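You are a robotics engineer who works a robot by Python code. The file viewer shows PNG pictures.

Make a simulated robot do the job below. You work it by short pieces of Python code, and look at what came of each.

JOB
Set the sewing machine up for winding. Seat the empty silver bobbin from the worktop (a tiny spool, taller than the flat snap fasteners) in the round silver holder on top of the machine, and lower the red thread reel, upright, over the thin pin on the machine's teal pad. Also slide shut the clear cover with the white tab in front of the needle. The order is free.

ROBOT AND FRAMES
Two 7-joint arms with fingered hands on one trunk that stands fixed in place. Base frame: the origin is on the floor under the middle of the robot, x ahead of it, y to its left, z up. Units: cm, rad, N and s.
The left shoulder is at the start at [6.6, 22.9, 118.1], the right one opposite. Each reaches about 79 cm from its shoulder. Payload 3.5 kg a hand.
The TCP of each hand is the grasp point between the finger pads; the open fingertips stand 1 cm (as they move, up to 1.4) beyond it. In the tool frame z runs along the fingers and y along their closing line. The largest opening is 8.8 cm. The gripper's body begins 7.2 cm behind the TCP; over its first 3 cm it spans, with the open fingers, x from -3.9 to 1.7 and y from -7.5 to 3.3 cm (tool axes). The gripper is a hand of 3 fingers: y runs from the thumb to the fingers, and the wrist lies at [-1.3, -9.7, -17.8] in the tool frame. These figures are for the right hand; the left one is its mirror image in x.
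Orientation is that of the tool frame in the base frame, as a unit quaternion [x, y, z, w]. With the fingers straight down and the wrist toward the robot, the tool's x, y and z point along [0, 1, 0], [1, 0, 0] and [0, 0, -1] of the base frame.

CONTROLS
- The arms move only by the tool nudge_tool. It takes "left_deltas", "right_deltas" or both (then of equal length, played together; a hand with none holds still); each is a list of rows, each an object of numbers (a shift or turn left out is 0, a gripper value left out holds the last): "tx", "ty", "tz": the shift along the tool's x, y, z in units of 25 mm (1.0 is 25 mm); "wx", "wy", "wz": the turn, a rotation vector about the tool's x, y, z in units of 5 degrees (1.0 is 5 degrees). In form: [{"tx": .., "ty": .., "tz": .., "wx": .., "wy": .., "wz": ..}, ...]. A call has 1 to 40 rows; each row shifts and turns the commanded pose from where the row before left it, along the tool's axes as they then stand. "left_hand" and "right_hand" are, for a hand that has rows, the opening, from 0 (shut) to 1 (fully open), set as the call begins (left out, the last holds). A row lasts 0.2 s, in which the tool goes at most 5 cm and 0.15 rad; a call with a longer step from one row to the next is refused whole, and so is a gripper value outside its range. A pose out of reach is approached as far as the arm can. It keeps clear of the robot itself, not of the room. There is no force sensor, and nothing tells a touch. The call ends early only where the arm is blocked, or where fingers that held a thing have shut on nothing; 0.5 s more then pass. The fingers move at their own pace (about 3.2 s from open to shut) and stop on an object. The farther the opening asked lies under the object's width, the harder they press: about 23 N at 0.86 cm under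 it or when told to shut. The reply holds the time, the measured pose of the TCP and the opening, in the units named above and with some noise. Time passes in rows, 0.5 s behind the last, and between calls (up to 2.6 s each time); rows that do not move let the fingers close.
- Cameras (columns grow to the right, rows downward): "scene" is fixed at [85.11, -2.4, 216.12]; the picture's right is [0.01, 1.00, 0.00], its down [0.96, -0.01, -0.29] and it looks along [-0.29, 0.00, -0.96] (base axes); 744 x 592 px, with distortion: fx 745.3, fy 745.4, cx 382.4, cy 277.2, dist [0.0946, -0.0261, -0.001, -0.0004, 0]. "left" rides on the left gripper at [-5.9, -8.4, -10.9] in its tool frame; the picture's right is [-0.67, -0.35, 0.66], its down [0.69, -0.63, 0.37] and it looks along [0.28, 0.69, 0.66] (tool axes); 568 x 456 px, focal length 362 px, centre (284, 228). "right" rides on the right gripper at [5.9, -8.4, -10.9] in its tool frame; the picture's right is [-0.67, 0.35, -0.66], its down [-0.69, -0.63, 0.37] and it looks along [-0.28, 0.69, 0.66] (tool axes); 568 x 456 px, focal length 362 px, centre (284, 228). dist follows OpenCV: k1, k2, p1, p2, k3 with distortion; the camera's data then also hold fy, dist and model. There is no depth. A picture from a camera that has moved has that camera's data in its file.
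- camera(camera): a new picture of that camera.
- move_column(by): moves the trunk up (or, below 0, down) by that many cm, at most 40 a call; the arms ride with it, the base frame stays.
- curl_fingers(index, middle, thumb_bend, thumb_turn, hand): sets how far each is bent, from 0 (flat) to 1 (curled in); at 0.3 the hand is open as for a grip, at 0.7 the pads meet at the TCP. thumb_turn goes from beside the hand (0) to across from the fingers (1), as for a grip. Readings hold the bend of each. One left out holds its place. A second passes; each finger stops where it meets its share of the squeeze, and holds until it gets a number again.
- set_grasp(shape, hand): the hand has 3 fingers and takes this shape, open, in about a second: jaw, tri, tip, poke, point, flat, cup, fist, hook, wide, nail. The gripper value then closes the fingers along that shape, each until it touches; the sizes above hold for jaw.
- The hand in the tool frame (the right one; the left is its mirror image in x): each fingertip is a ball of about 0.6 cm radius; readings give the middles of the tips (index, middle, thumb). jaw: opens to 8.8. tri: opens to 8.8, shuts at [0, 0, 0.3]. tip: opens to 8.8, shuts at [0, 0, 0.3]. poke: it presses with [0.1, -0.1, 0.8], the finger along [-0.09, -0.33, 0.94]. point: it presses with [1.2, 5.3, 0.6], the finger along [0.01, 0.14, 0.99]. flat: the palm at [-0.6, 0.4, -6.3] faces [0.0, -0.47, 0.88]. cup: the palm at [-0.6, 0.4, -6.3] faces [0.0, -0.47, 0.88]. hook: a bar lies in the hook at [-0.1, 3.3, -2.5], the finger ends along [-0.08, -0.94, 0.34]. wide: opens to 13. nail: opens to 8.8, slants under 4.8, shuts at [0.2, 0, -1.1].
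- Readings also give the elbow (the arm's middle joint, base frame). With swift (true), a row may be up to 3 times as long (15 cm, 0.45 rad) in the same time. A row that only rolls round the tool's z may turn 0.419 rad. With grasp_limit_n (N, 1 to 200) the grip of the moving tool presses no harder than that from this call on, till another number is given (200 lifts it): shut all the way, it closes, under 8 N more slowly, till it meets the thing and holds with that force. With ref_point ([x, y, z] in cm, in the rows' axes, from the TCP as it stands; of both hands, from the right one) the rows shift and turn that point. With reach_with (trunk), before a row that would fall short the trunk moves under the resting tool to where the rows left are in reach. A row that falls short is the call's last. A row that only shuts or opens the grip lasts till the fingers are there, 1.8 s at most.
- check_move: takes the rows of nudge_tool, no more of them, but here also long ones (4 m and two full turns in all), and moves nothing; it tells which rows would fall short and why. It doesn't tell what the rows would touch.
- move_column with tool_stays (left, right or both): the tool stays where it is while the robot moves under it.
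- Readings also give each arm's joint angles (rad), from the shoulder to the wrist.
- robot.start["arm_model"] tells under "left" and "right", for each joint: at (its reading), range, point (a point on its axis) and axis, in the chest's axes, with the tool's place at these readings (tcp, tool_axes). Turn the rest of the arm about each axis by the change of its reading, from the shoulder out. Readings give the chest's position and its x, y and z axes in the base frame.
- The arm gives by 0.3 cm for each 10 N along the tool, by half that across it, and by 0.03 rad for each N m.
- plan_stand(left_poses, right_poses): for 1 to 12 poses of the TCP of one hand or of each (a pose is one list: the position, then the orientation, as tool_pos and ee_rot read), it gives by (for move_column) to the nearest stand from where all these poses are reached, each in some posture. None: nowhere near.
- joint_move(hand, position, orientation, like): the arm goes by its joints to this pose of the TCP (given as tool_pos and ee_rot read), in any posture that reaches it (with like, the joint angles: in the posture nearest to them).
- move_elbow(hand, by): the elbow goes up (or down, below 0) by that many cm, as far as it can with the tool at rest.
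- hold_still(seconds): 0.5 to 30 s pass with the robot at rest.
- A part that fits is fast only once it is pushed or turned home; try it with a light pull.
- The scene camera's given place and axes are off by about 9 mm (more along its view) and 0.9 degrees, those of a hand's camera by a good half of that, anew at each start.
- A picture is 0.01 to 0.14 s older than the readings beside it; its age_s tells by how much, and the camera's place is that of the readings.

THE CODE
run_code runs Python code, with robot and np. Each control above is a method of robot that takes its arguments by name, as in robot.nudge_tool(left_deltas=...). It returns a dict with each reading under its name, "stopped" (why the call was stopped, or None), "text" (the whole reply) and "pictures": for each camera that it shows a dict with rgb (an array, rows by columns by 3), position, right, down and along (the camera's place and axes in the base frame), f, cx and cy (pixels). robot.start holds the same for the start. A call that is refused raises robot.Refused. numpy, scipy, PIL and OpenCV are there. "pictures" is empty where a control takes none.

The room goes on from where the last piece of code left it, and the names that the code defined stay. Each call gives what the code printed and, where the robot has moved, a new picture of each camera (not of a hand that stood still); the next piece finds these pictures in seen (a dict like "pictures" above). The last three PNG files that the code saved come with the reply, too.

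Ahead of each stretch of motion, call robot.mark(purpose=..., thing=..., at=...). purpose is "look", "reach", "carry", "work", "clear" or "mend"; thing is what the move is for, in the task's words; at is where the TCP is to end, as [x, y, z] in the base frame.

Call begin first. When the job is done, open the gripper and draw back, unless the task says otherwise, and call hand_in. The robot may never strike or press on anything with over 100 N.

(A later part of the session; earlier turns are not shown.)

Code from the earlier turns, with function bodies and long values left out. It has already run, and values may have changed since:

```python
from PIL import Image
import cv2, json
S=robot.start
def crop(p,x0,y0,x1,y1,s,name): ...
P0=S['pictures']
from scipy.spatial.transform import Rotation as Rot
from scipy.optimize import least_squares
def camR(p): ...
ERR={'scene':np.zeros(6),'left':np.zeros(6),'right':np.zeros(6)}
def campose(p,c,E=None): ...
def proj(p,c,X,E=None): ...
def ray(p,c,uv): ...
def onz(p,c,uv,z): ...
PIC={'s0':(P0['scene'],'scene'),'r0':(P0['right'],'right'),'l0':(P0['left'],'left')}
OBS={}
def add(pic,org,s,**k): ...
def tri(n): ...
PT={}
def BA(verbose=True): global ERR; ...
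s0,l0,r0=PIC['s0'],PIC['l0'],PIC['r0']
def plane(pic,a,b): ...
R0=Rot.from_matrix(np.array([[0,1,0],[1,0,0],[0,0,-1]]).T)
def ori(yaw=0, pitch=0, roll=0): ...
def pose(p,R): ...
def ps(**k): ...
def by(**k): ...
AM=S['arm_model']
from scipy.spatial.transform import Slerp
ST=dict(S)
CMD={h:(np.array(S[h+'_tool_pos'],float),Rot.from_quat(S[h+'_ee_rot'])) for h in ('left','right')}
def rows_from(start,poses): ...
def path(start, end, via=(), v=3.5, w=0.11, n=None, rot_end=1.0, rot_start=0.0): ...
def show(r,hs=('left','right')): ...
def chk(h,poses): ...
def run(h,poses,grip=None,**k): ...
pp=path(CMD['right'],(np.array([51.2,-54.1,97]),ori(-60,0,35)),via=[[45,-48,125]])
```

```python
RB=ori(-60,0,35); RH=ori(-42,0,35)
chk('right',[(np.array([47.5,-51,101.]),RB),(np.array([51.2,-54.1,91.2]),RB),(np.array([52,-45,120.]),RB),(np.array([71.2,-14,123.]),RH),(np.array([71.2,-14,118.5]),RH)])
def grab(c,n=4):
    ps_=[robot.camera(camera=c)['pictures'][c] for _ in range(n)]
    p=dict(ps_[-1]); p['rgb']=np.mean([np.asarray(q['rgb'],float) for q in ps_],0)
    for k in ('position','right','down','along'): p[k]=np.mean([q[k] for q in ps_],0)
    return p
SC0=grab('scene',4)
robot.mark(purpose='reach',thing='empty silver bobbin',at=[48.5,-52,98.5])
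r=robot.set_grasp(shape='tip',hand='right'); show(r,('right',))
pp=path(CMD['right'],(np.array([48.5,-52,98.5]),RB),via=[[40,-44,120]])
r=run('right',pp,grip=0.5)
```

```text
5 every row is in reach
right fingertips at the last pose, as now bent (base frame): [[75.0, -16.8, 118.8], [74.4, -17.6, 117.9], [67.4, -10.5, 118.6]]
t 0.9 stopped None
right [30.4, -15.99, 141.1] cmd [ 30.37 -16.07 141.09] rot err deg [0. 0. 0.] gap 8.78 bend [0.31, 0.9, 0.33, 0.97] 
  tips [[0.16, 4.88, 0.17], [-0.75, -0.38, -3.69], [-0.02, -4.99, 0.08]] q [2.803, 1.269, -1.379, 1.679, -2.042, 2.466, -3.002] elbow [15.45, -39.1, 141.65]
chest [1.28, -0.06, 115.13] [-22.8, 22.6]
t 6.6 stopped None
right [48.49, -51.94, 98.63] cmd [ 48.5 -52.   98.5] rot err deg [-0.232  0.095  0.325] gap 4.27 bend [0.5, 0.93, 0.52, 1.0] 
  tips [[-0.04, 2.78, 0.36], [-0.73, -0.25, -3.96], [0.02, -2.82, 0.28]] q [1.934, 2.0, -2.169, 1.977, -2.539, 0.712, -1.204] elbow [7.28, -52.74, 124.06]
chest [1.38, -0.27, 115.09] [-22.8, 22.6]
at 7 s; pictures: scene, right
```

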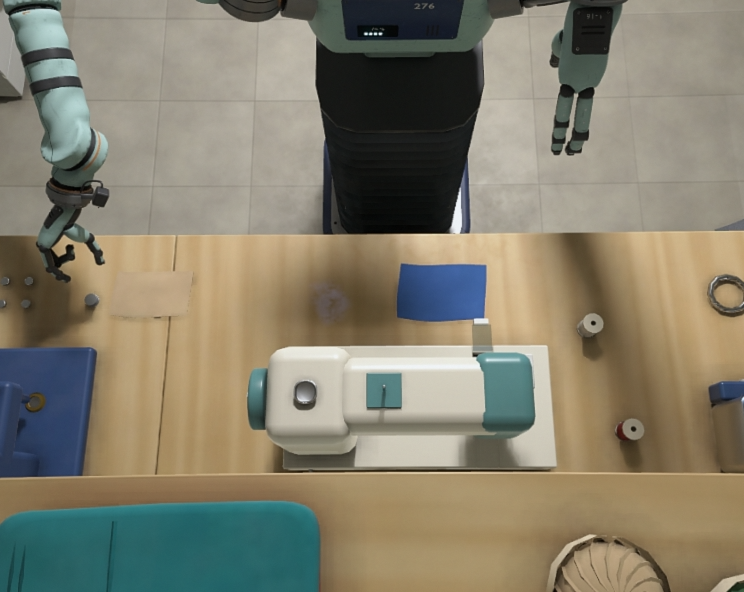

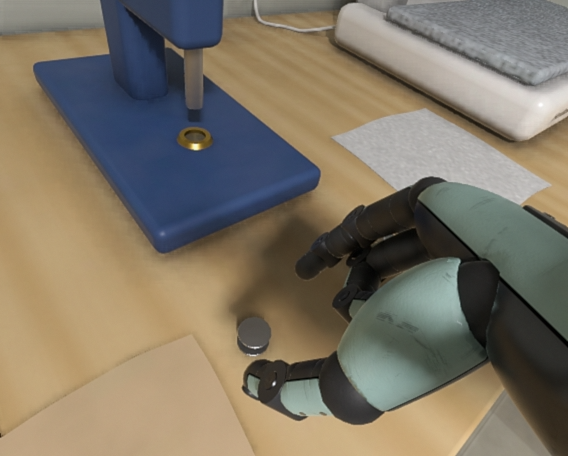

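```python
PIC['r1']=(grab('right'),'right'); PIC['s1']=(grab('scene'),'scene')
r1=PIC['r1']; s1=PIC['s1']
def cropg(p,x0,y0,x1,y1,s,name,g=0.7,marks=()):
    a=(np.clip(np.asarray(p['rgb'],float)/255,0,1)**g*255).astype(np.uint8)
    im=np.array(Image.fromarray(a).crop((x0,y0,x1,y1)).resize(((x1-x0)*s,(y1-y0)*s),Image.BICUBIC))
    for m in marks:
        cv2.circle(im,(int(round((m[0]-x0)*s-.5)),int(round((m[1]-y0)*s-.5))),2,(0,255,0),-1)
    Image.fromarray(im).save(name)
def tips(h,r=None):
    r=r or ST; return np.array(r[h+'_tool_pos'])+Rot.from_quat(r[h+'_ee_rot']).apply(np.array(r[h+'_fingertips']))
print(tips('right'),proj(*r1,tips('right')),proj(*r1,[51.2,-54.1,91.2]))
cropg(r1[0],220,300,290,370,14,'a.png')
cropg(r1[0],220,220,400,430,5,'b.png',marks=proj(*r1,tips('right')))
cropg(s1[0],20,220,130,360,8,'c.png',marks=proj(*s1,tips('right')))
```

```text
[[ 50.043 -54.253  98.319]
 [ 45.892 -53.161 101.464]
 [ 47.219 -49.417  98.404]] [[293.364 255.538]
 [360.592 288.505]
 [244.257 356.064]] [260.339 316.38 ]
at 7 s; pictures: a.png, b.png, c.png
```

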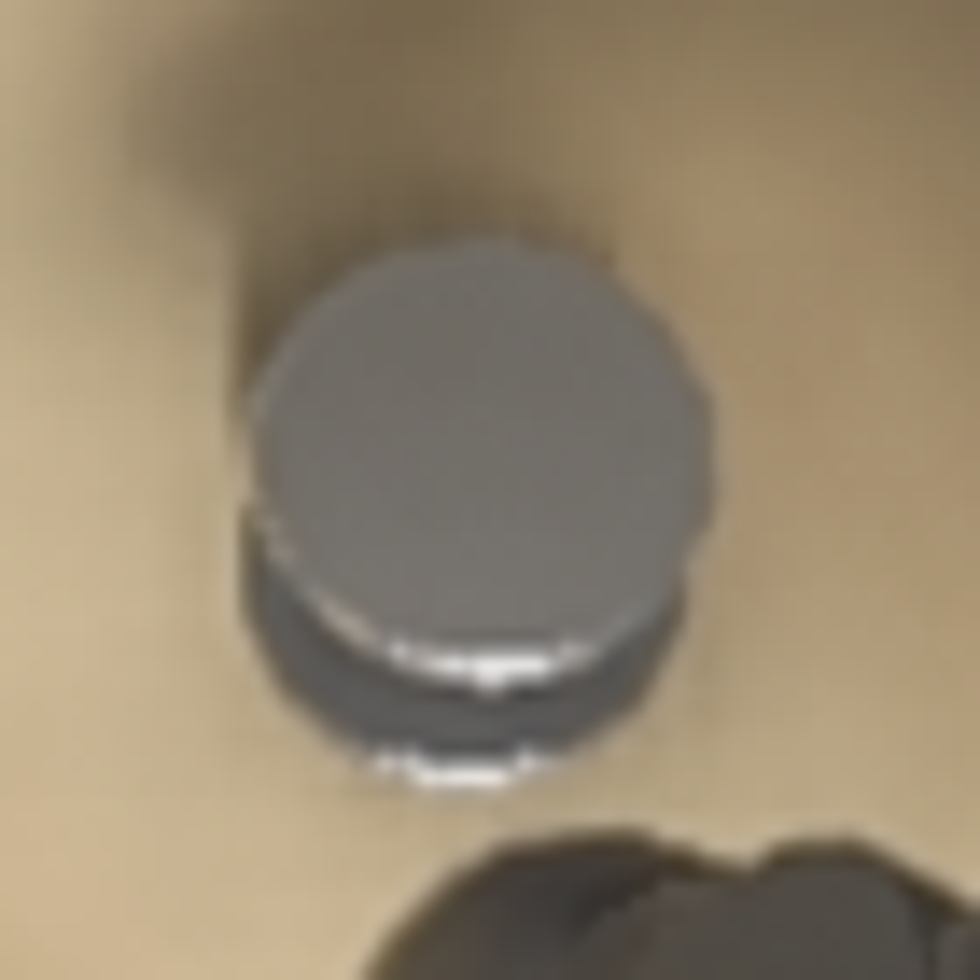

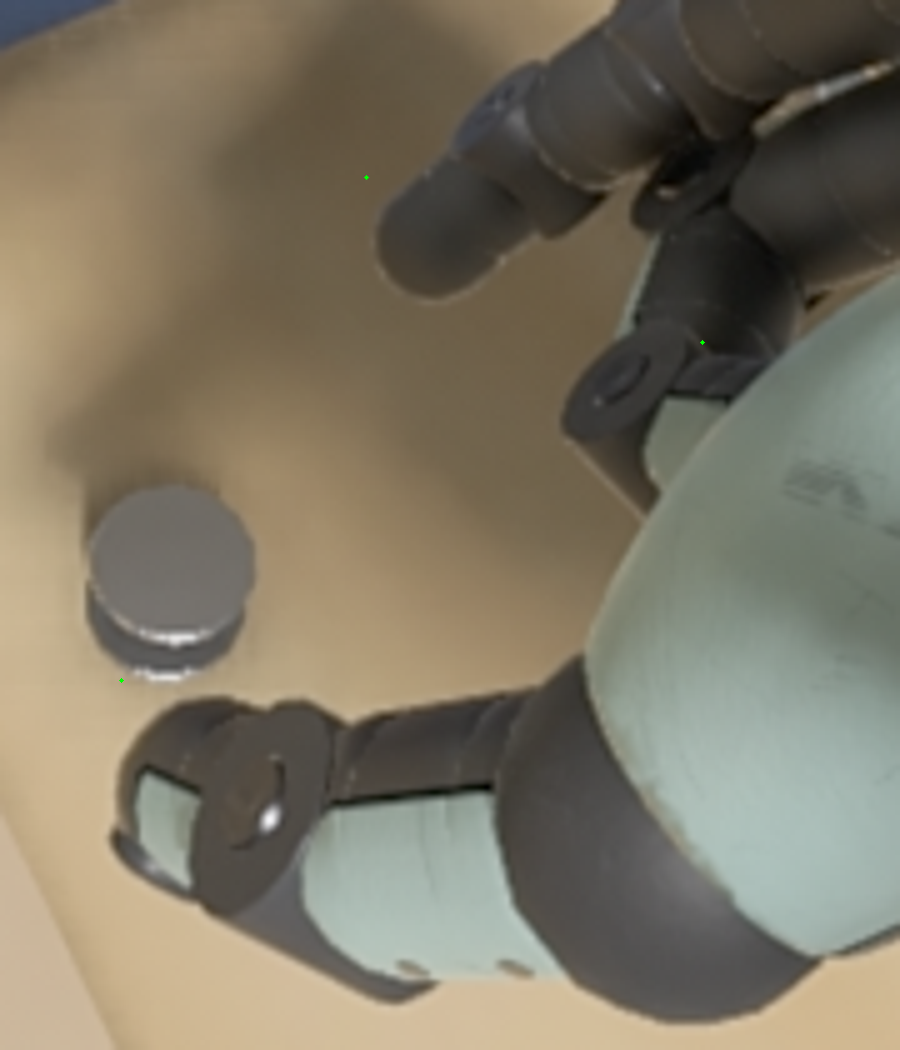

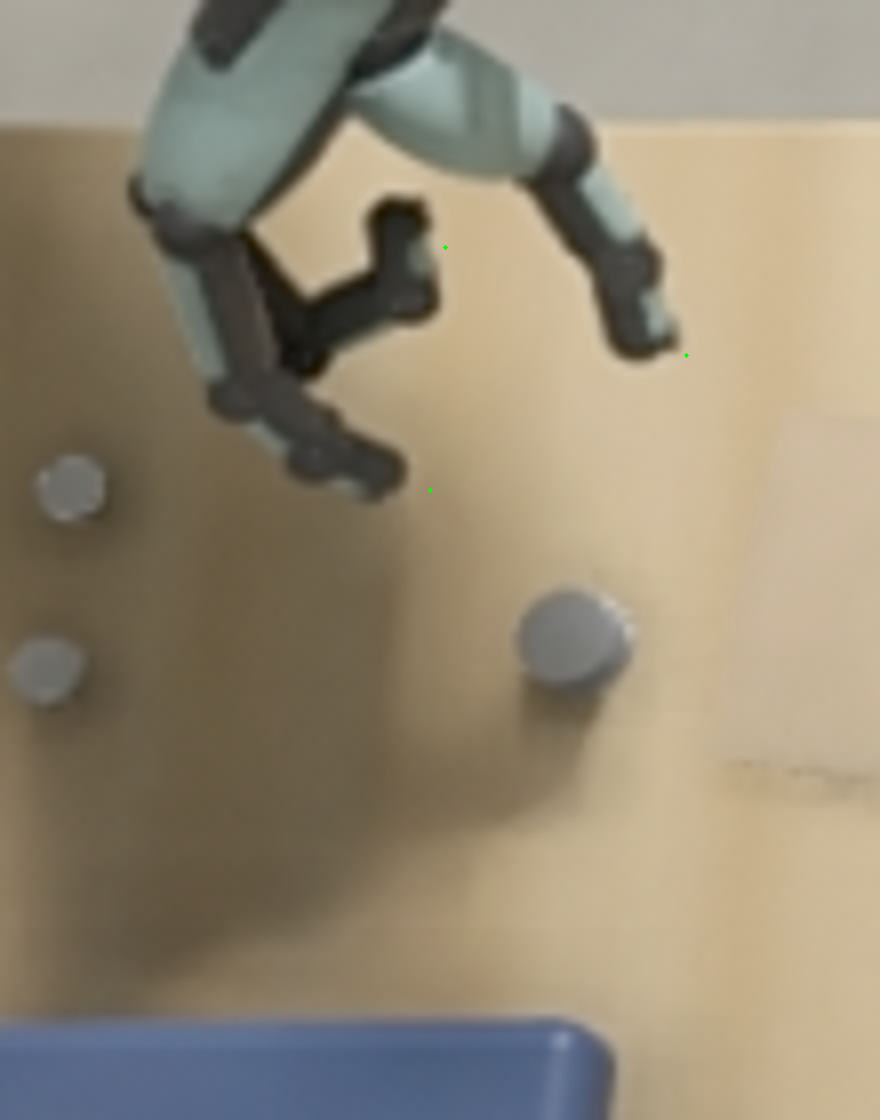

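```python
PIC['l1']=(grab('left'),'left'); l1=PIC['l1']
cropg(l1[0],190,160,300,270,8,'a.png',g=.55,marks=proj(*l1,tips('left')))
cropg(P0['right'],280,180,390,290,8,'b.png',g=.55,marks=proj(*r0,tips('right',S)))
cropg(SC0,535,20,615,170,6,'c1.png',marks=proj(*s0,tips('left',S)))
cropg(SC0,225,0,305,150,6,'c2.png',marks=proj(*s0,tips('right',S)))
def hcat(names,out):
    ims=[Image.open(n) for n in names]; W=sum(i.width for i in ims); H=max(i.height for i in ims)
    o=Image.new('RGB',(W,H)); x=0
    for i in ims: o.paste(i,(x,0)); x+=i.width
    import os
    for n in names: os.remove(n)
    o.save(out)
hcat(['c1.png','c2.png'],'c.png')
```

```text
at 7 s; pictures: a.png, b.png, c.png
```

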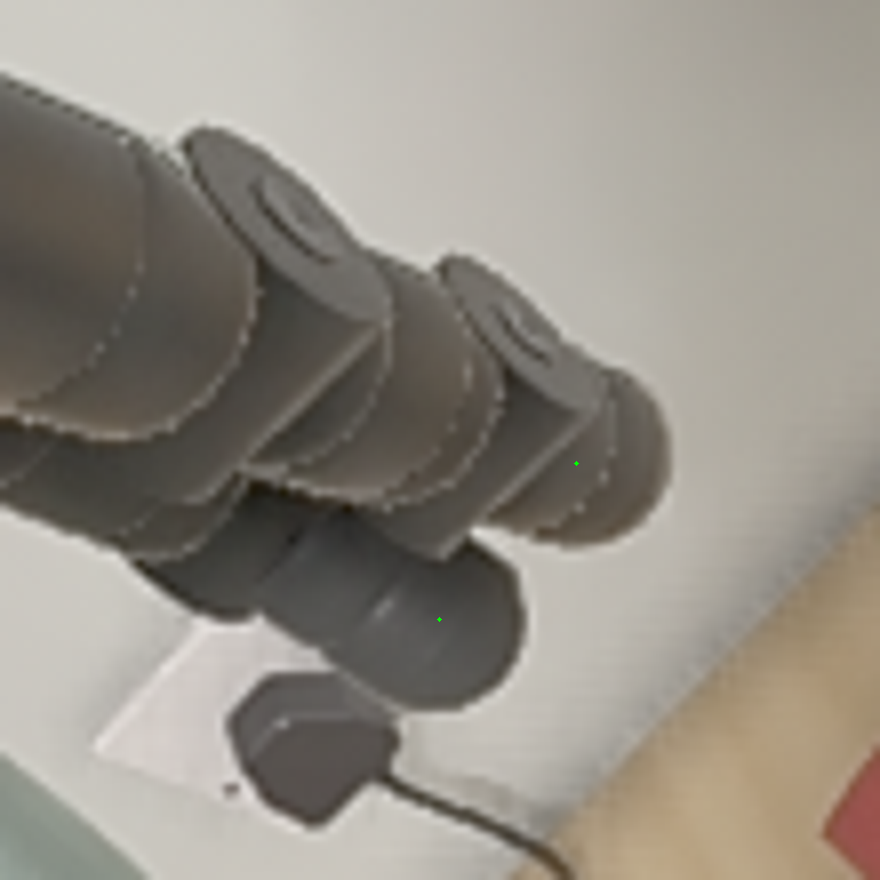

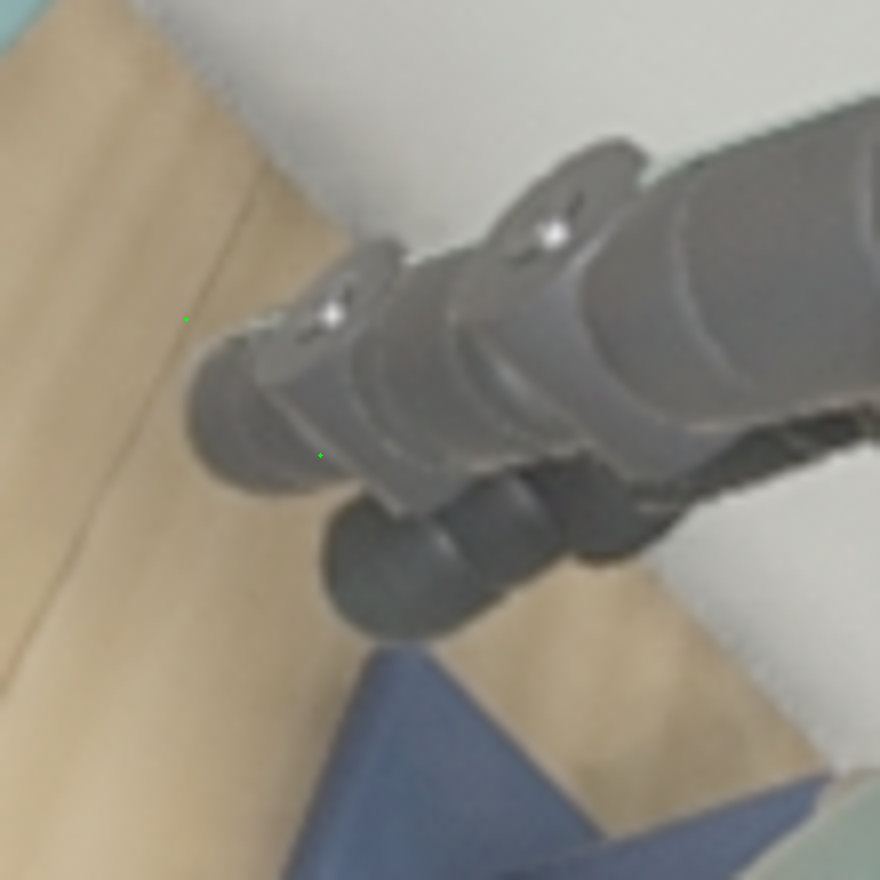

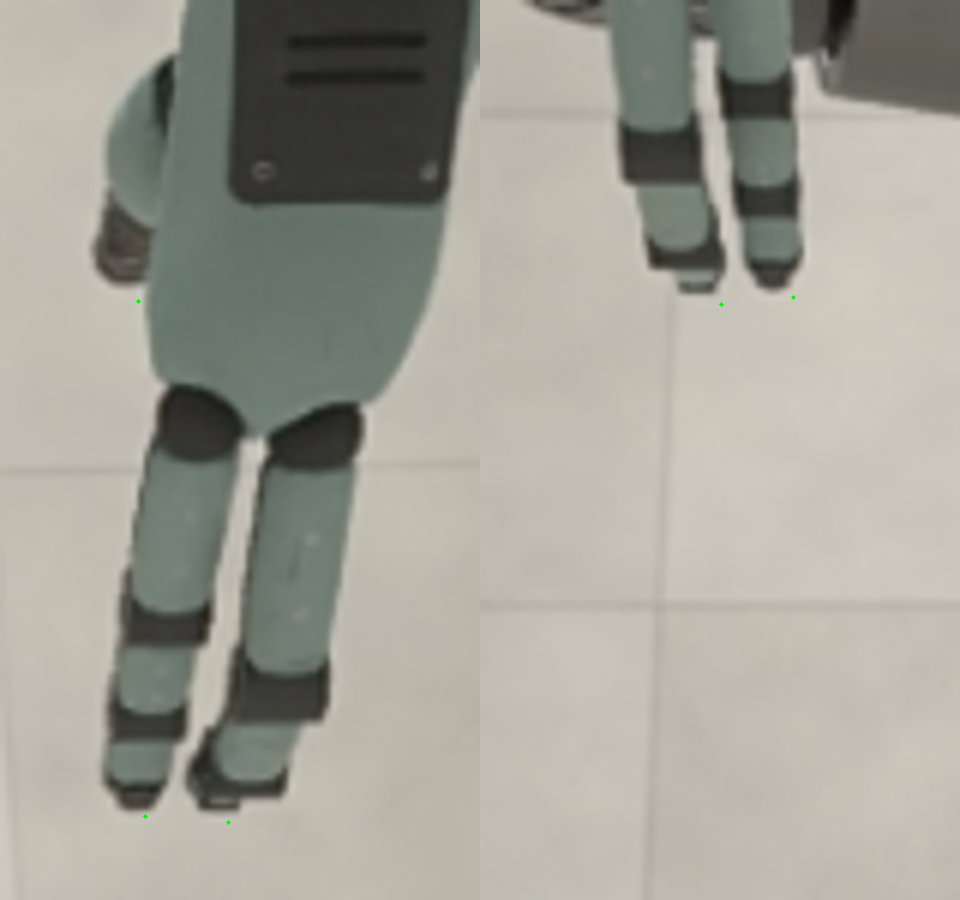

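```python
KN=[]
def known(pic,org,s,X,uv,sig=1.0): KN.append((pic,np.array(X),np.array([org[0]+uv[0]/s,org[1]+uv[1]/s]),sig))
tl=tips('left',S); tr=tips('right',S); t1=tips('right')
known('l0',(190,160),8,tl[0],(578,455),1.5); known('l0',(190,160),8,tl[1],(438,622),1.5)
known('r0',(280,180),8,tr[0],(272,412),1.5); known('r0',(280,180),8,tr[1],(405,560),1.5)
known('r1',(220,220),5,t1[0],(435,240),1.5); known('r1',(220,220),5,t1[2],(197,778),2)
known('s1',(20,220),8,t1[0],(378,470),.7); known('s1',(20,220),8,t1[2],(636,331),.7)
known('s0',(535,20),6,tl[0],(135,775)); known('s0',(535,20),6,tl[1],(217,778)); known('s0',(535,20),6,tl[2],(124,254))
known('s0',(225,0),6,tr[0],(293,258)); known('s0',(225,0),6,tr[1],(217,262))
add('s1',(20,220),8,bob=(568,637),tan=(722,762)); add('r1',(220,300),14,bob=(483,447)); add('r1',(0,0),1,tan=(191.5,335))
for k in [('lever','r0'),('lever','l0')]: OBS.pop(k)
def BA(verbose=True):
    global ERR
    names=sorted({n for n,_ in OBS if sum(1 for m,_ in OBS if m==n)>1})
    cs=['scene','left','right']
    x0=np.concatenate([ERR[c] for c in cs]+[tri(n) for n in names])
    def un(x): return {c:x[6*i:6*i+6] for i,c in enumerate(cs)},{n:x[18+3*i:21+3*i] for i,n in enumerate(names)}
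    def f(x):
        E,X=un(x); r=[]
        for (n,pic),uv in OBS.items():
            if n in X: r.append((proj(*PIC[pic],X[n],E)-uv)/SIG.get(pic,0.5))
        for pic,Y,uv,sg in KN: r.append((proj(*PIC[pic],Y,E)-uv)/sg)
        r.append(E['scene']/np.array([.7,.7,1.2,.012,.012,.012]))
        for c in ['left','right']: r.append(E[c]/np.array([.4,.4,.6,.007,.007,.007]))
        return np.concatenate(r)
    s=least_squares(f,x0); E,X=un(s.x); ERR=E; PT.update(X)
    if verbose:
        for c in cs: print(c,E[c][:3],np.degrees(E[c][3:]))
        for n in names: print(n,X[n],[(pic,np.round(proj(*PIC[pic],X[n])-uv,1).tolist()) for (m,pic),uv in OBS.items() if m==n])
        print([(pic,np.round(proj(*PIC[pic],Y)-uv,1).tolist()) for pic,Y,uv,sg in KN])
SIG={'r1':1.0}
BA()
```

```text
scene [-0.574  1.051  1.017] [ 0.078 -0.418 -0.173]
left [0.013 0.135 1.034] [ 0.123 -0.193  0.192]
right [-0.654 -0.814 -0.34 ] [-0.25   0.021  0.084]
bedFL [80.009 23.053 95.769] [('s0', [0.1, -0.0]), ('l0', [0.1, -0.0])]
bedNL [61.193 22.99  96.119] [('s0', [-0.3, 0.0]), ('l0', [-0.2, 0.2])]
blFL [55.416 14.    89.459] [('r0', [0.1, -0.0]), ('l0', [-0.0, 0.1])]
blFR [54.884 -1.007 89.674] [('s0', [-0.0, 0.0]), ('r0', [-0.0, -0.0])]
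blNL [45.501 14.729 89.923] [('s0', [-0.2, -0.0]), ('l0', [-0.1, 0.1])]
blNR [45.143 -0.259 89.731] [('s0', [-0.1, 0.0]), ('r0', [-0.0, -0.0])]
bob [ 51.546 -53.233  90.84 ] [('s1', [-0.0, -0.0]), ('r1', [-0.0, 0.0])]
holder [ 71.546 -13.514 117.452] [('s0', [-0.1, -0.1]), ('r0', [0.1, 0.2]), ('l0', [-0.2, 0.0])]
padFL [ 73.646  -1.041 117.059] [('s0', [-0.2, 0.0]), ('r0', [-0.1, -0.2]), ('l0', [0.1, 0.0])]
padFR [ 73.612  -5.515 117.115] [('s0', [0.4, -0.1]), ('r0', [0.4, 0.3]), ('l0', [-0.0, 0.1])]
padNL [ 69.147  -1.005 117.051] [('s0', [-0.4, -0.1]), ('r0', [-0.2, -0.0]), ('l0', [-0.2, -0.0])]
padNR [ 69.142  -5.526 117.082] [('s0', [0.3, 0.1]), ('r0', [0.3, 0.1]), ('l0', [0.2, 0.0])]
pin [ 71.338  -3.274 120.105] [('s0', [0.0, 0.1]), ('r0', [0.0, -0.3]), ('l0', [0.3, 0.1])]
pinb [ 71.438  -3.299 117.301] [('r0', [-0.5, 0.1]), ('l0', [-0.1, -0.4])]
plNL [65.746 16.596 95.855] [('r0', [0.0, -0.0]), ('l0', [-0.0, 0.0])]
plNR [65.715  8.661 95.948] [('r0', [0.1, -0.0]), ('l0', [0.0, 0.1])]
red [74.128 35.783 94.292] [('s0', [0.2, -0.0]), ('l0', [0.2, -0.1])]
tan [ 54.05  -50.191  89.752] [('s1', [-0.3, 0.0]), ('r1', [-0.3, 0.3])]
white [57.09  31.149 94.325] [('s0', [0.2, -0.0]), ('l0', [0.2, -0.1])]
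[('l0', [0.1, 0.4]), ('l0', [0.1, -0.2]), ('r0', [0.7, -0.1]), ('r0', [0.6, -1.8]), ('r1', [-1.5, 0.6]), ('r1', [0.4, -0.5]), ('s1', [0.4, -0.3]), ('s1', [0.5, 0.1]), ('s0', [-0.1, -0.0]), ('s0', [0.1, 0.4]), ('s0', [0.3, 0.7]), ('s0', [-0.9, -0.5]), ('s0', [-0.2, -0.0])]
at 7 s; pictures: none, as the robot has not moved
```

```python
def circ(c,r,n=24,R=None):
    a=np.linspace(0,2*np.pi,n,endpoint=False); d=r*np.stack([np.cos(a),np.sin(a),0*a],1)
    return np.array(c)+(d if R is None else R.apply(d))
b=PT['bob']
cropg(r1[0],220,300,290,370,12,'a.png',marks=np.r_[proj(*r1,circ(b,1.03)),proj(*r1,circ(b-[0,0,1.15],1.03))])
hc=PT['holder']
cropg(l1[0],505,10,560,55,16,'b.png',g=.8,marks=np.r_[proj(*l1,circ(hc,1.5)),proj(*l1,circ(hc,1.25))])
cropg(P0['right'],252,115,286,148,18,'c1.png',g=.8,marks=np.r_[proj(*r0,circ(hc,1.5))])
cropg(SC0,288,376,324,412,18,'c2.png',g=.8,marks=np.r_[proj(*s0,circ(hc,1.5)),proj(*s0,circ(hc,1.25))])
hcat(['c1.png','c2.png'],'c.png')
```

```text
at 7 s; pictures: a.png, b.png, c.png
```

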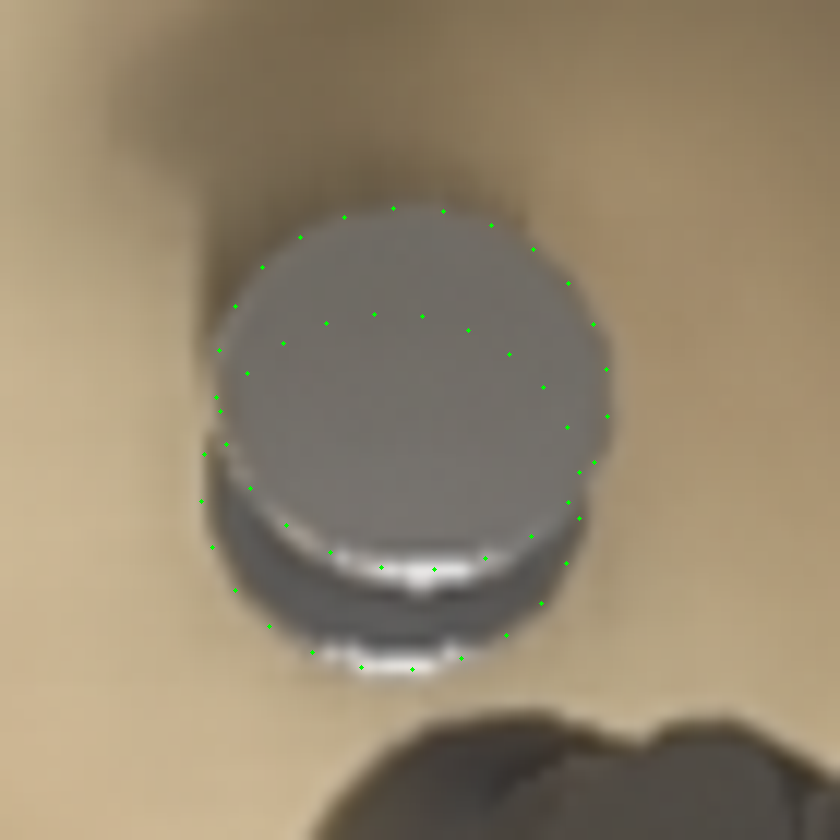

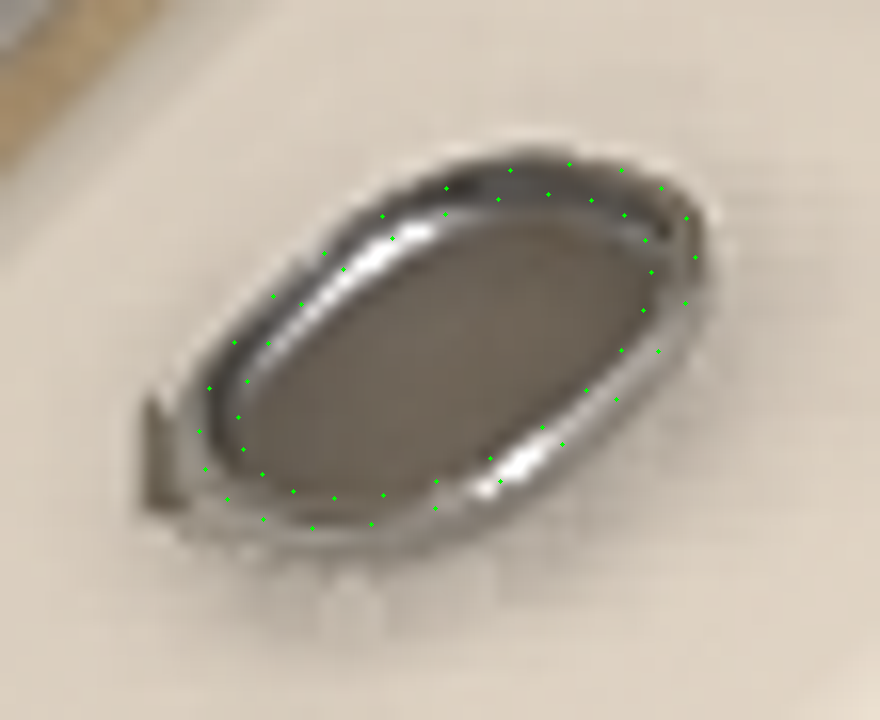

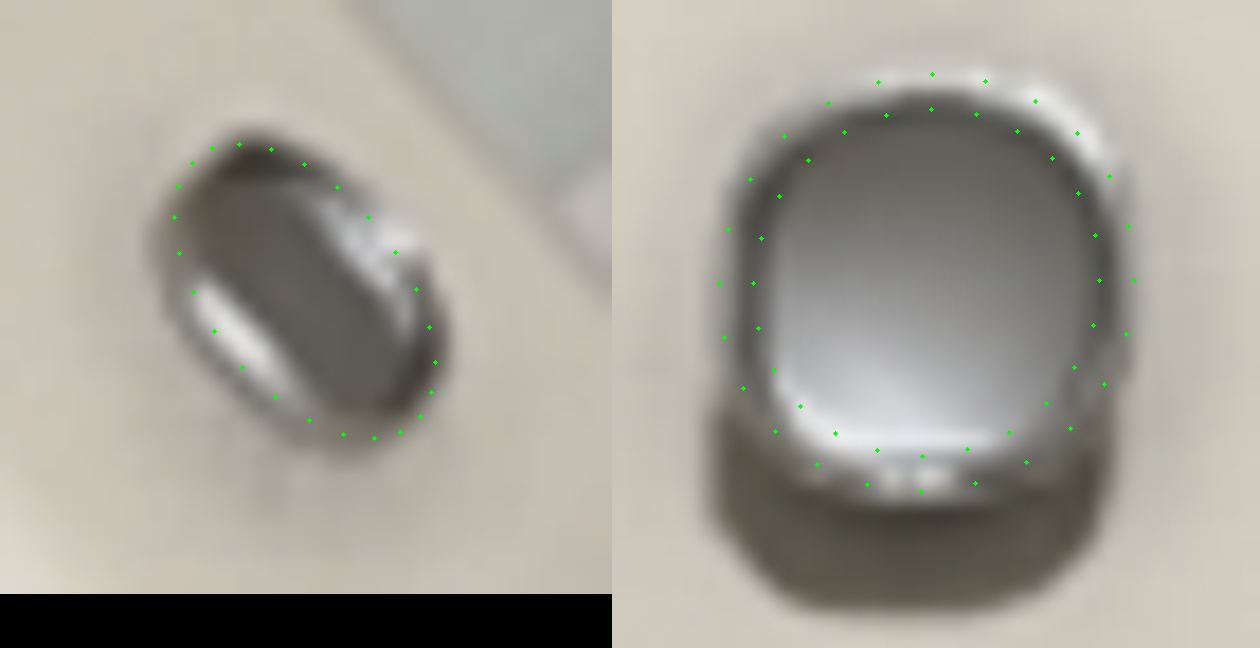

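```python
g=np.array([0,0,0.35]); tgt=PT['bob']+[0,0,-0.38]-RB.apply(g)
robot.mark(purpose='reach',thing='empty silver bobbin',at=tgt.tolist())
pp=path(CMD['right'],(tgt+[0,0,1.6],RB),via=[tgt+[0,0,4.5]],v=2)
r=run('right',pp,grip=0.45)
PIC['r2']=(grab('right'),'right'); PIC['s2']=(grab('scene'),'scene'); r2=PIC['r2']; s2=PIC['s2']
t2=tips('right'); print(t2)
cropg(r2[0],220,240,360,400,6,'a.png',marks=np.r_[proj(*r2,t2),proj(*r2,circ(b,1.03))])
cropg(s2[0],55,260,125,330,12,'b.png',marks=np.r_[proj(*s2,t2),proj(*s2,circ(b,1.03))])
```

```text
t 8.1 stopped None
right [51.27, -53.16, 92.56] cmd [ 51.372 -53.334  92.347] rot err deg [-0.093  0.132  0.253] gap 3.98 bend [0.52, 0.93, 0.52, 1.0] 
  tips [[0.02, 2.6, 0.29], [-0.63, -0.36, -3.9], [0.01, -2.6, 0.18]] q [1.634, 1.794, -2.079, 1.81, -2.765, 0.545, -0.798] elbow [13.48, -52.23, 123.3]
chest [1.38, -0.29, 115.12] [-22.8, 22.6]
[[ 52.737 -55.314  92.334]
 [ 48.717 -54.231  95.401]
 [ 50.056 -50.858  92.417]]
at 8 s; pictures: scene, right, a.png, b.png
```

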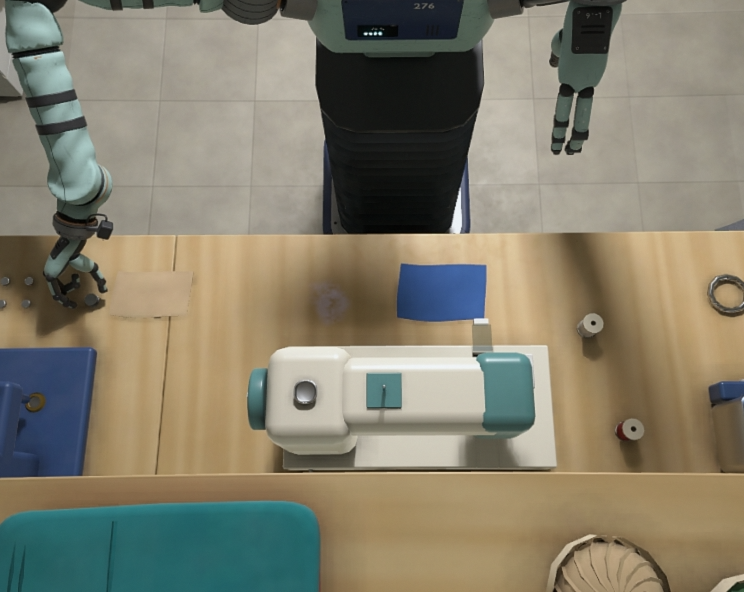

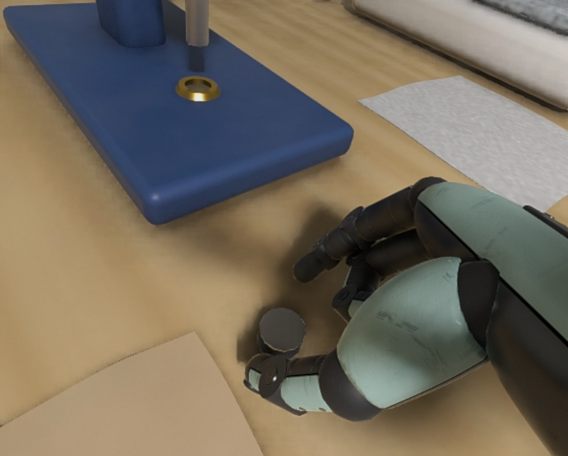

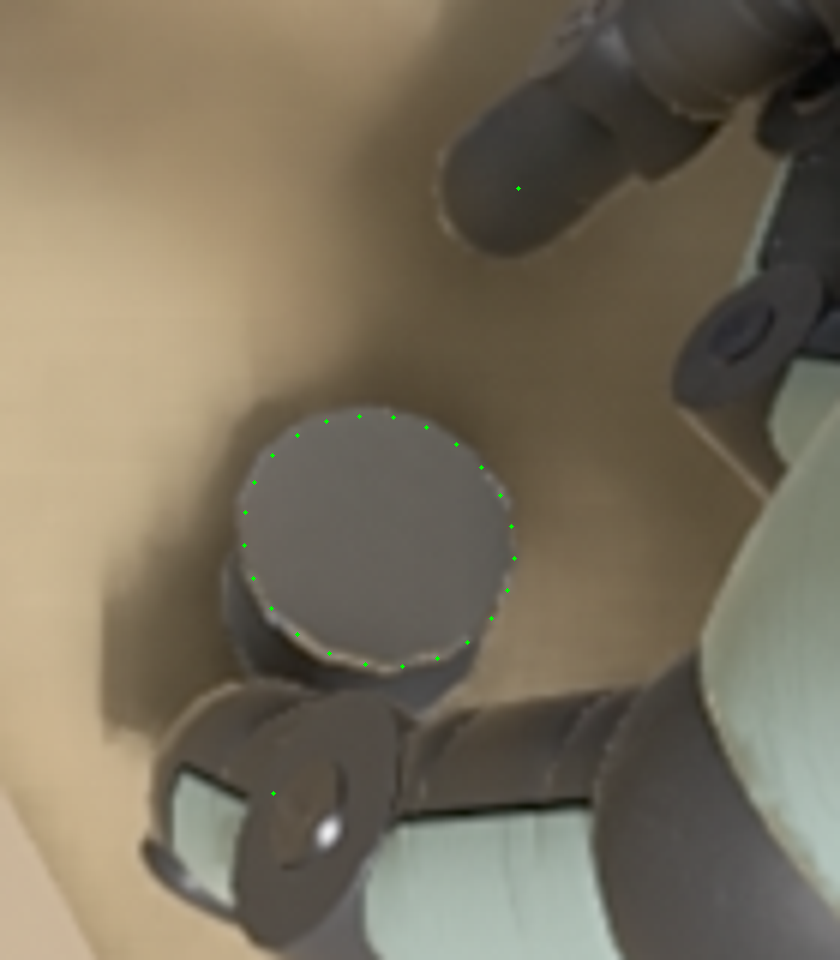

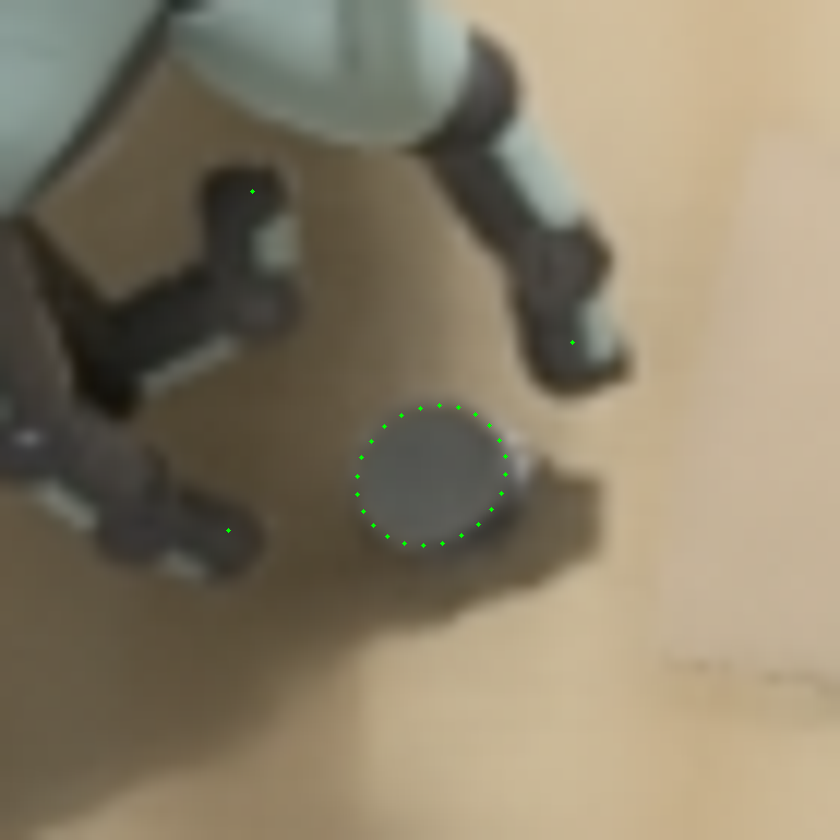

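```python
def read(n=4):
    rs=[robot.camera(camera='scene') for _ in range(n)]
    if 'right_tool_pos' not in rs[0]: print(rs[0].keys()); return
    for k in rs[0]:
        if k.startswith(('left_','right_','chest')) and 'shape' not in k: ST[k]=np.mean([np.array(r[k],float)*(np.sign(np.dot(r[k],rs[0][k])) if 'ee_rot' in k else 1) for r in rs],0)
read(); print(ST['right_tool_pos'],CMD['right'][0],ST['right_fingertips'])
from scipy.ndimage import map_coordinates
cropg(r1[0],160,310,230,380,8,'c1.png',g=1); cropg(r2[0],160,310,230,380,8,'c2.png',g=1); hcat(['c1.png','c2.png'],'a.png')
cropg(r1[0],320,90,440,160,6,'c1.png',g=1); cropg(r2[0],350,60,470,130,6,'c2.png',g=1); hcat(['c1.png','c2.png'],'b.png')
cropg(r1[0],170,115,220,160,10,'c1.png',g=1); cropg(r2[0],170,65,225,110,10,'c2.png',g=1); cropg(SC0,20,387,52,417,14,'c3.png',g=.7); hcat(['c1.png','c2.png','c3.png'],'c.png')
```

```text
dict_keys(['stopped', 'text', 'taken', 'pictures'])
[51.27, -53.16, 92.56] [ 51.372 -53.334  92.347] [[0.02, 2.6, 0.29], [-0.63, -0.36, -3.9], [0.01, -2.6, 0.18]]
at 8 s; pictures: a.png, b.png, c.png
```

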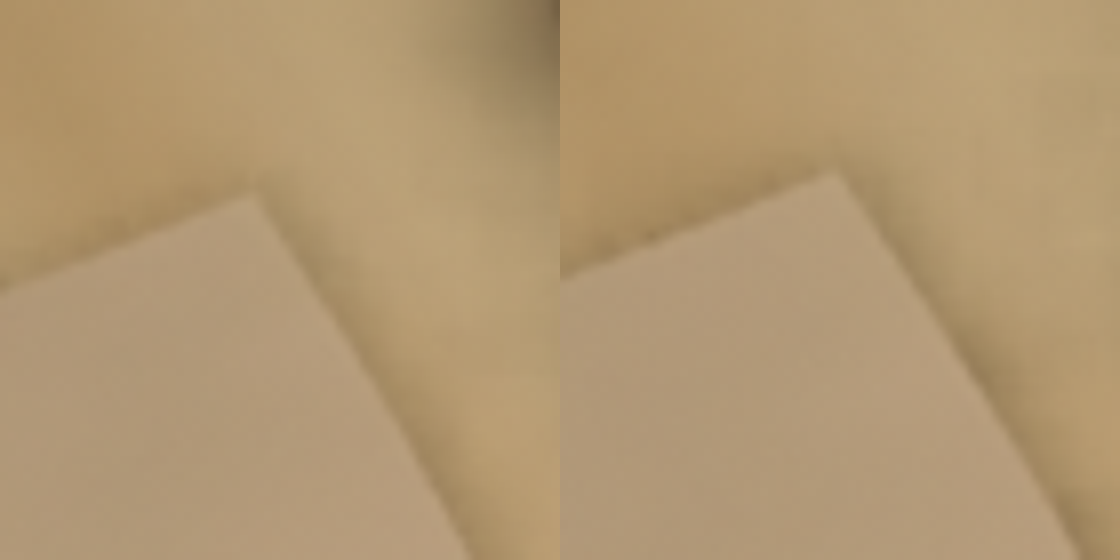

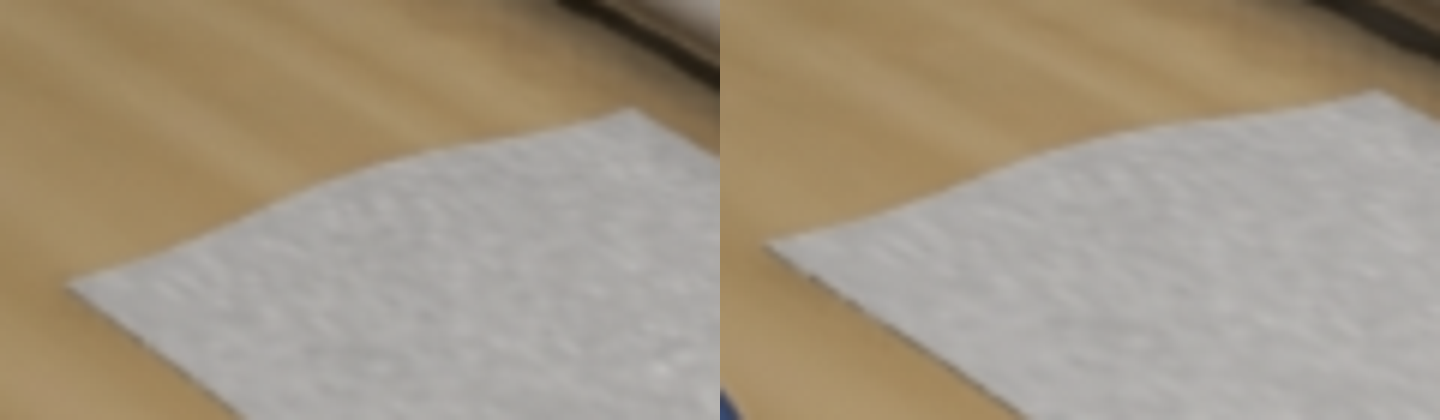

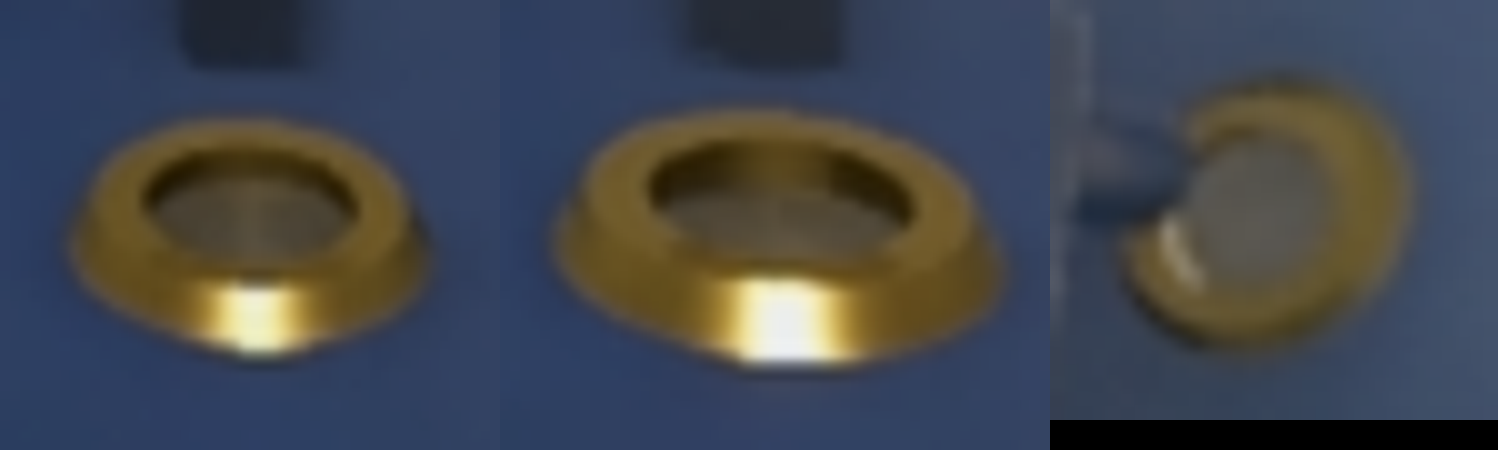

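```python
add('r1',(160,310),8,tan=(253,191)); add('r2',(160,310),8,tan=(836-560,170))
add('r1',(320,90),6,w1=(64,286),w2=(633,105)); add('r2',(350,60),6,w1=(760-720,243),w2=(1379-720,88))
add('r1',(170,115),10,brass=(251,205)); add('r2',(170,65),10,brass=(282,196)); add('s0',(20,387),14,brass=(207,211))
add('r2',(220,240),6,bob=(376,536)); SIG['r2']=1.0
known('r2',(220,240),6,t2[0],(508,188),1.5); known('s2',(55,260),12,t2[0],(222,536),.7); known('s2',(55,260),12,t2[2],(566,354),.7)
BA()
CAMT={'right':np.array([5.9,-8.4,-10.9]),'left':np.array([-5.9,-8.4,-10.9])}
MNT={}
for h in CAMT:
    Rt=Rot.from_quat(S[h+'_ee_rot']); MNT[h]=(Rt.inv().apply(P0[h]['position']-np.array(S[h+'_tool_pos'])),Rt.inv()*Rot.from_matrix(camR(P0[h]))); print(MNT[h][0])
def toolof(pic):
    p,h=pic; Rt=Rot.from_matrix(camR(p))*MNT[h][1].inv(); return p['position']-Rt.apply(MNT[h][0]),Rt
print(toolof(r1)[0],toolof(r2)[0],toolof((seen['right'],'right'))[0], r['pictures'].keys())
for i in range(3): print(robot.camera(camera='right')['pictures']['right']['position'])
```

```text
scene [-0.603  1.136  1.023] [ 0.138 -0.4   -0.164]
left [0.003 0.123 1.023] [ 0.079 -0.16   0.223]
right [-0.625 -0.823 -0.37 ] [-0.298 -0.04   0.092]
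bedFL [79.967 23.065 95.719] [('s0', [0.1, -0.0]), ('l0', [0.1, -0.1])]
bedNL [61.146 23.007 96.085] [('s0', [-0.3, 0.0]), ('l0', [-0.2, 0.2])]
blFL [55.344 14.016 89.467] [('r0', [0.1, -0.0]), ('l0', [-0.0, 0.1])]
blFR [54.822 -0.99  89.642] [('s0', [0.0, -0.0]), ('r0', [0.0, 0.0])]
blNL [45.439 14.747 89.896] [('s0', [-0.2, -0.0]), ('l0', [-0.1, 0.1])]
blNR [45.078 -0.238 89.706] [('s0', [-0.0, 0.0]), ('r0', [-0.0, -0.0])]
bob [ 51.511 -53.18   90.914] [('s1', [0.0, 0.0]), ('r1', [-0.3, -0.0]), ('r2', [0.2, 0.0])]
brass [ 69.035 -59.03   93.375] [('r1', [-0.4, -0.4]), ('r2', [0.1, 0.4]), ('s0', [-0.1, -0.1])]
holder [ 71.517 -13.517 117.416] [('s0', [-0.1, -0.1]), ('r0', [0.1, 0.2]), ('l0', [-0.2, 0.0])]
padFL [ 73.621  -1.04  117.025] [('s0', [-0.2, 0.0]), ('r0', [-0.1, -0.2]), ('l0', [0.1, 0.0])]
padFR [ 73.586  -5.516 117.078] [('s0', [0.4, -0.1]), ('r0', [0.4, 0.3]), ('l0', [-0.0, 0.1])]
padNL [ 69.12   -1.004 117.022] [('s0', [-0.4, -0.1]), ('r0', [-0.2, 0.0]), ('l0', [-0.3, -0.0])]
padNR [ 69.114  -5.526 117.051] [('s0', [0.3, 0.1]), ('r0', [0.3, 0.1]), ('l0', [0.2, 0.0])]
pin [ 71.315  -3.274 120.073] [('s0', [0.0, 0.1]), ('r0', [0.0, -0.3]), ('l0', [0.3, 0.1])]
pinb [ 71.408  -3.298 117.271] [('r0', [-0.5, 0.1]), ('l0', [-0.1, -0.4])]
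plNL [65.682 16.607 95.851] [('r0', [0.0, -0.0]), ('l0', [-0.0, 0.0])]
plNR [65.653  8.673 95.936] [('r0', [0.1, -0.0]), ('l0', [0.0, 0.1])]
red [74.086 35.803 94.247] [('s0', [0.2, -0.0]), ('l0', [0.2, -0.2])]
tan [ 54.047 -50.159  89.96 ] [('s1', [-0.7, 0.1]), ('r1', [-0.8, -0.2]), ('r2', [0.1, 0.6])]
w1 [ 66.699 -75.152  90.104] [('r1', [-0.6, -0.4]), ('r2', [0.5, 0.4])]
w2 [ 66.461 -94.735  89.863] [('r1', [-0.1, -0.1]), ('r2', [0.1, 0.1])]
white [57.04  31.172 94.292] [('s0', [0.2, -0.0]), ('l0', [0.2, -0.1])]
[('l0', [0.1, 0.4]), ('l0', [0.1, -0.3]), ('r0', [0.4, -0.2]), ('r0', [0.4, -2.0]), ('r1', [-1.7, 0.4]), ('r1', [0.1, -0.9]), ('s1', [0.3, 0.0]), ('s1', [0.4, 0.4]), ('s0', [-0.1, -0.1]), ('s0', [0.1, 0.4]), ('s0', [0.3, 0.7]), ('s0', [-0.9, -0.4]), ('s0', [-0.2, 0.1]), ('r2', [1.5, -0.1]), ('s2', [0.4, -0.1]), ('s2', [0.4, -0.6])]
[  5.896  -8.446 -11.02 ]
[ -6.15  -8.46 -11.05]
[ 48.498 -52.036  98.61 ] [ 51.421 -53.296  92.454] [ 51.421 -53.296  92.454] dict_keys([])
[ 45.92 -46.73 104.87]
[ 45.92 -46.73 104.87]
[ 45.92 -46.73 104.87]
at 8 s; pictures: none, as the robot has not moved
```

```python
b=PT['bob']; g=np.array([0,0,0.3]); tgt=b+[0,0,-0.44]-RB.apply(g)
robot.mark(purpose='reach',thing='empty silver bobbin',at=tgt.tolist())
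r=run('right',path(CMD['right'],(tgt,RB),n=3))
print(tips('right'))
r=run('right',[CMD['right']]*2,grip=0,grasp_limit_n=6)
PIC['r3']=(grab('right'),'right'); PIC['s3']=(grab('scene'),'scene'); r3=PIC['r3']; s3=PIC['s3']
t3=tips('right'); print(t3)
cropg(r3[0],220,240,360,400,6,'a.png',marks=np.r_[proj(*r3,t3),proj(*r3,circ(b,1.03))])
cropg(s3[0],55,260,125,330,12,'b.png',marks=np.r_[proj(*s3,t3),proj(*s3,circ(b,1.03))])
```

```text
t 9.1 stopped None
right [51.28, -53.33, 90.93] cmd [ 51.362 -53.266  90.72 ] rot err deg [-0.093  0.132  0.253] gap 3.97 bend [0.52, 0.93, 0.52, 1.0] 
  tips [[0.02, 2.6, 0.29], [-0.63, -0.36, -3.9], [0.01, -2.6, 0.18]] q [1.574, 1.766, -2.063, 1.791, -2.848, 0.529, -0.695] elbow [13.94, -52.14, 122.79]
chest [1.35, -0.26, 115.12] [-22.8, 22.6]
[[ 52.747 -55.484  90.704]
 [ 48.727 -54.401  93.771]
 [ 50.066 -51.028  90.787]]
t 11.2 stopped None
right [51.32, -53.31, 90.91] cmd [ 51.362 -53.266  90.72 ] rot err deg [-0.065  0.027  0.244] gap 1.86 bend [0.62, 0.97, 0.62, 1.0] 
  tips [[0.0, 1.37, 0.34], [-0.7, -0.24, -4.51], [0.05, -1.5, 0.17]] q [1.574, 1.766, -2.063, 1.791, -2.85, 0.531, -0.693] elbow [13.94, -52.14, 122.79]
chest [1.38, -0.24, 115.12] [-22.8, 22.6]
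[[ 52.178 -54.396  90.632]
 [ 48.471 -54.691  94.206]
 [ 50.684 -51.945  90.798]]
at 11 s; pictures: scene, right, a.png, b.png
```

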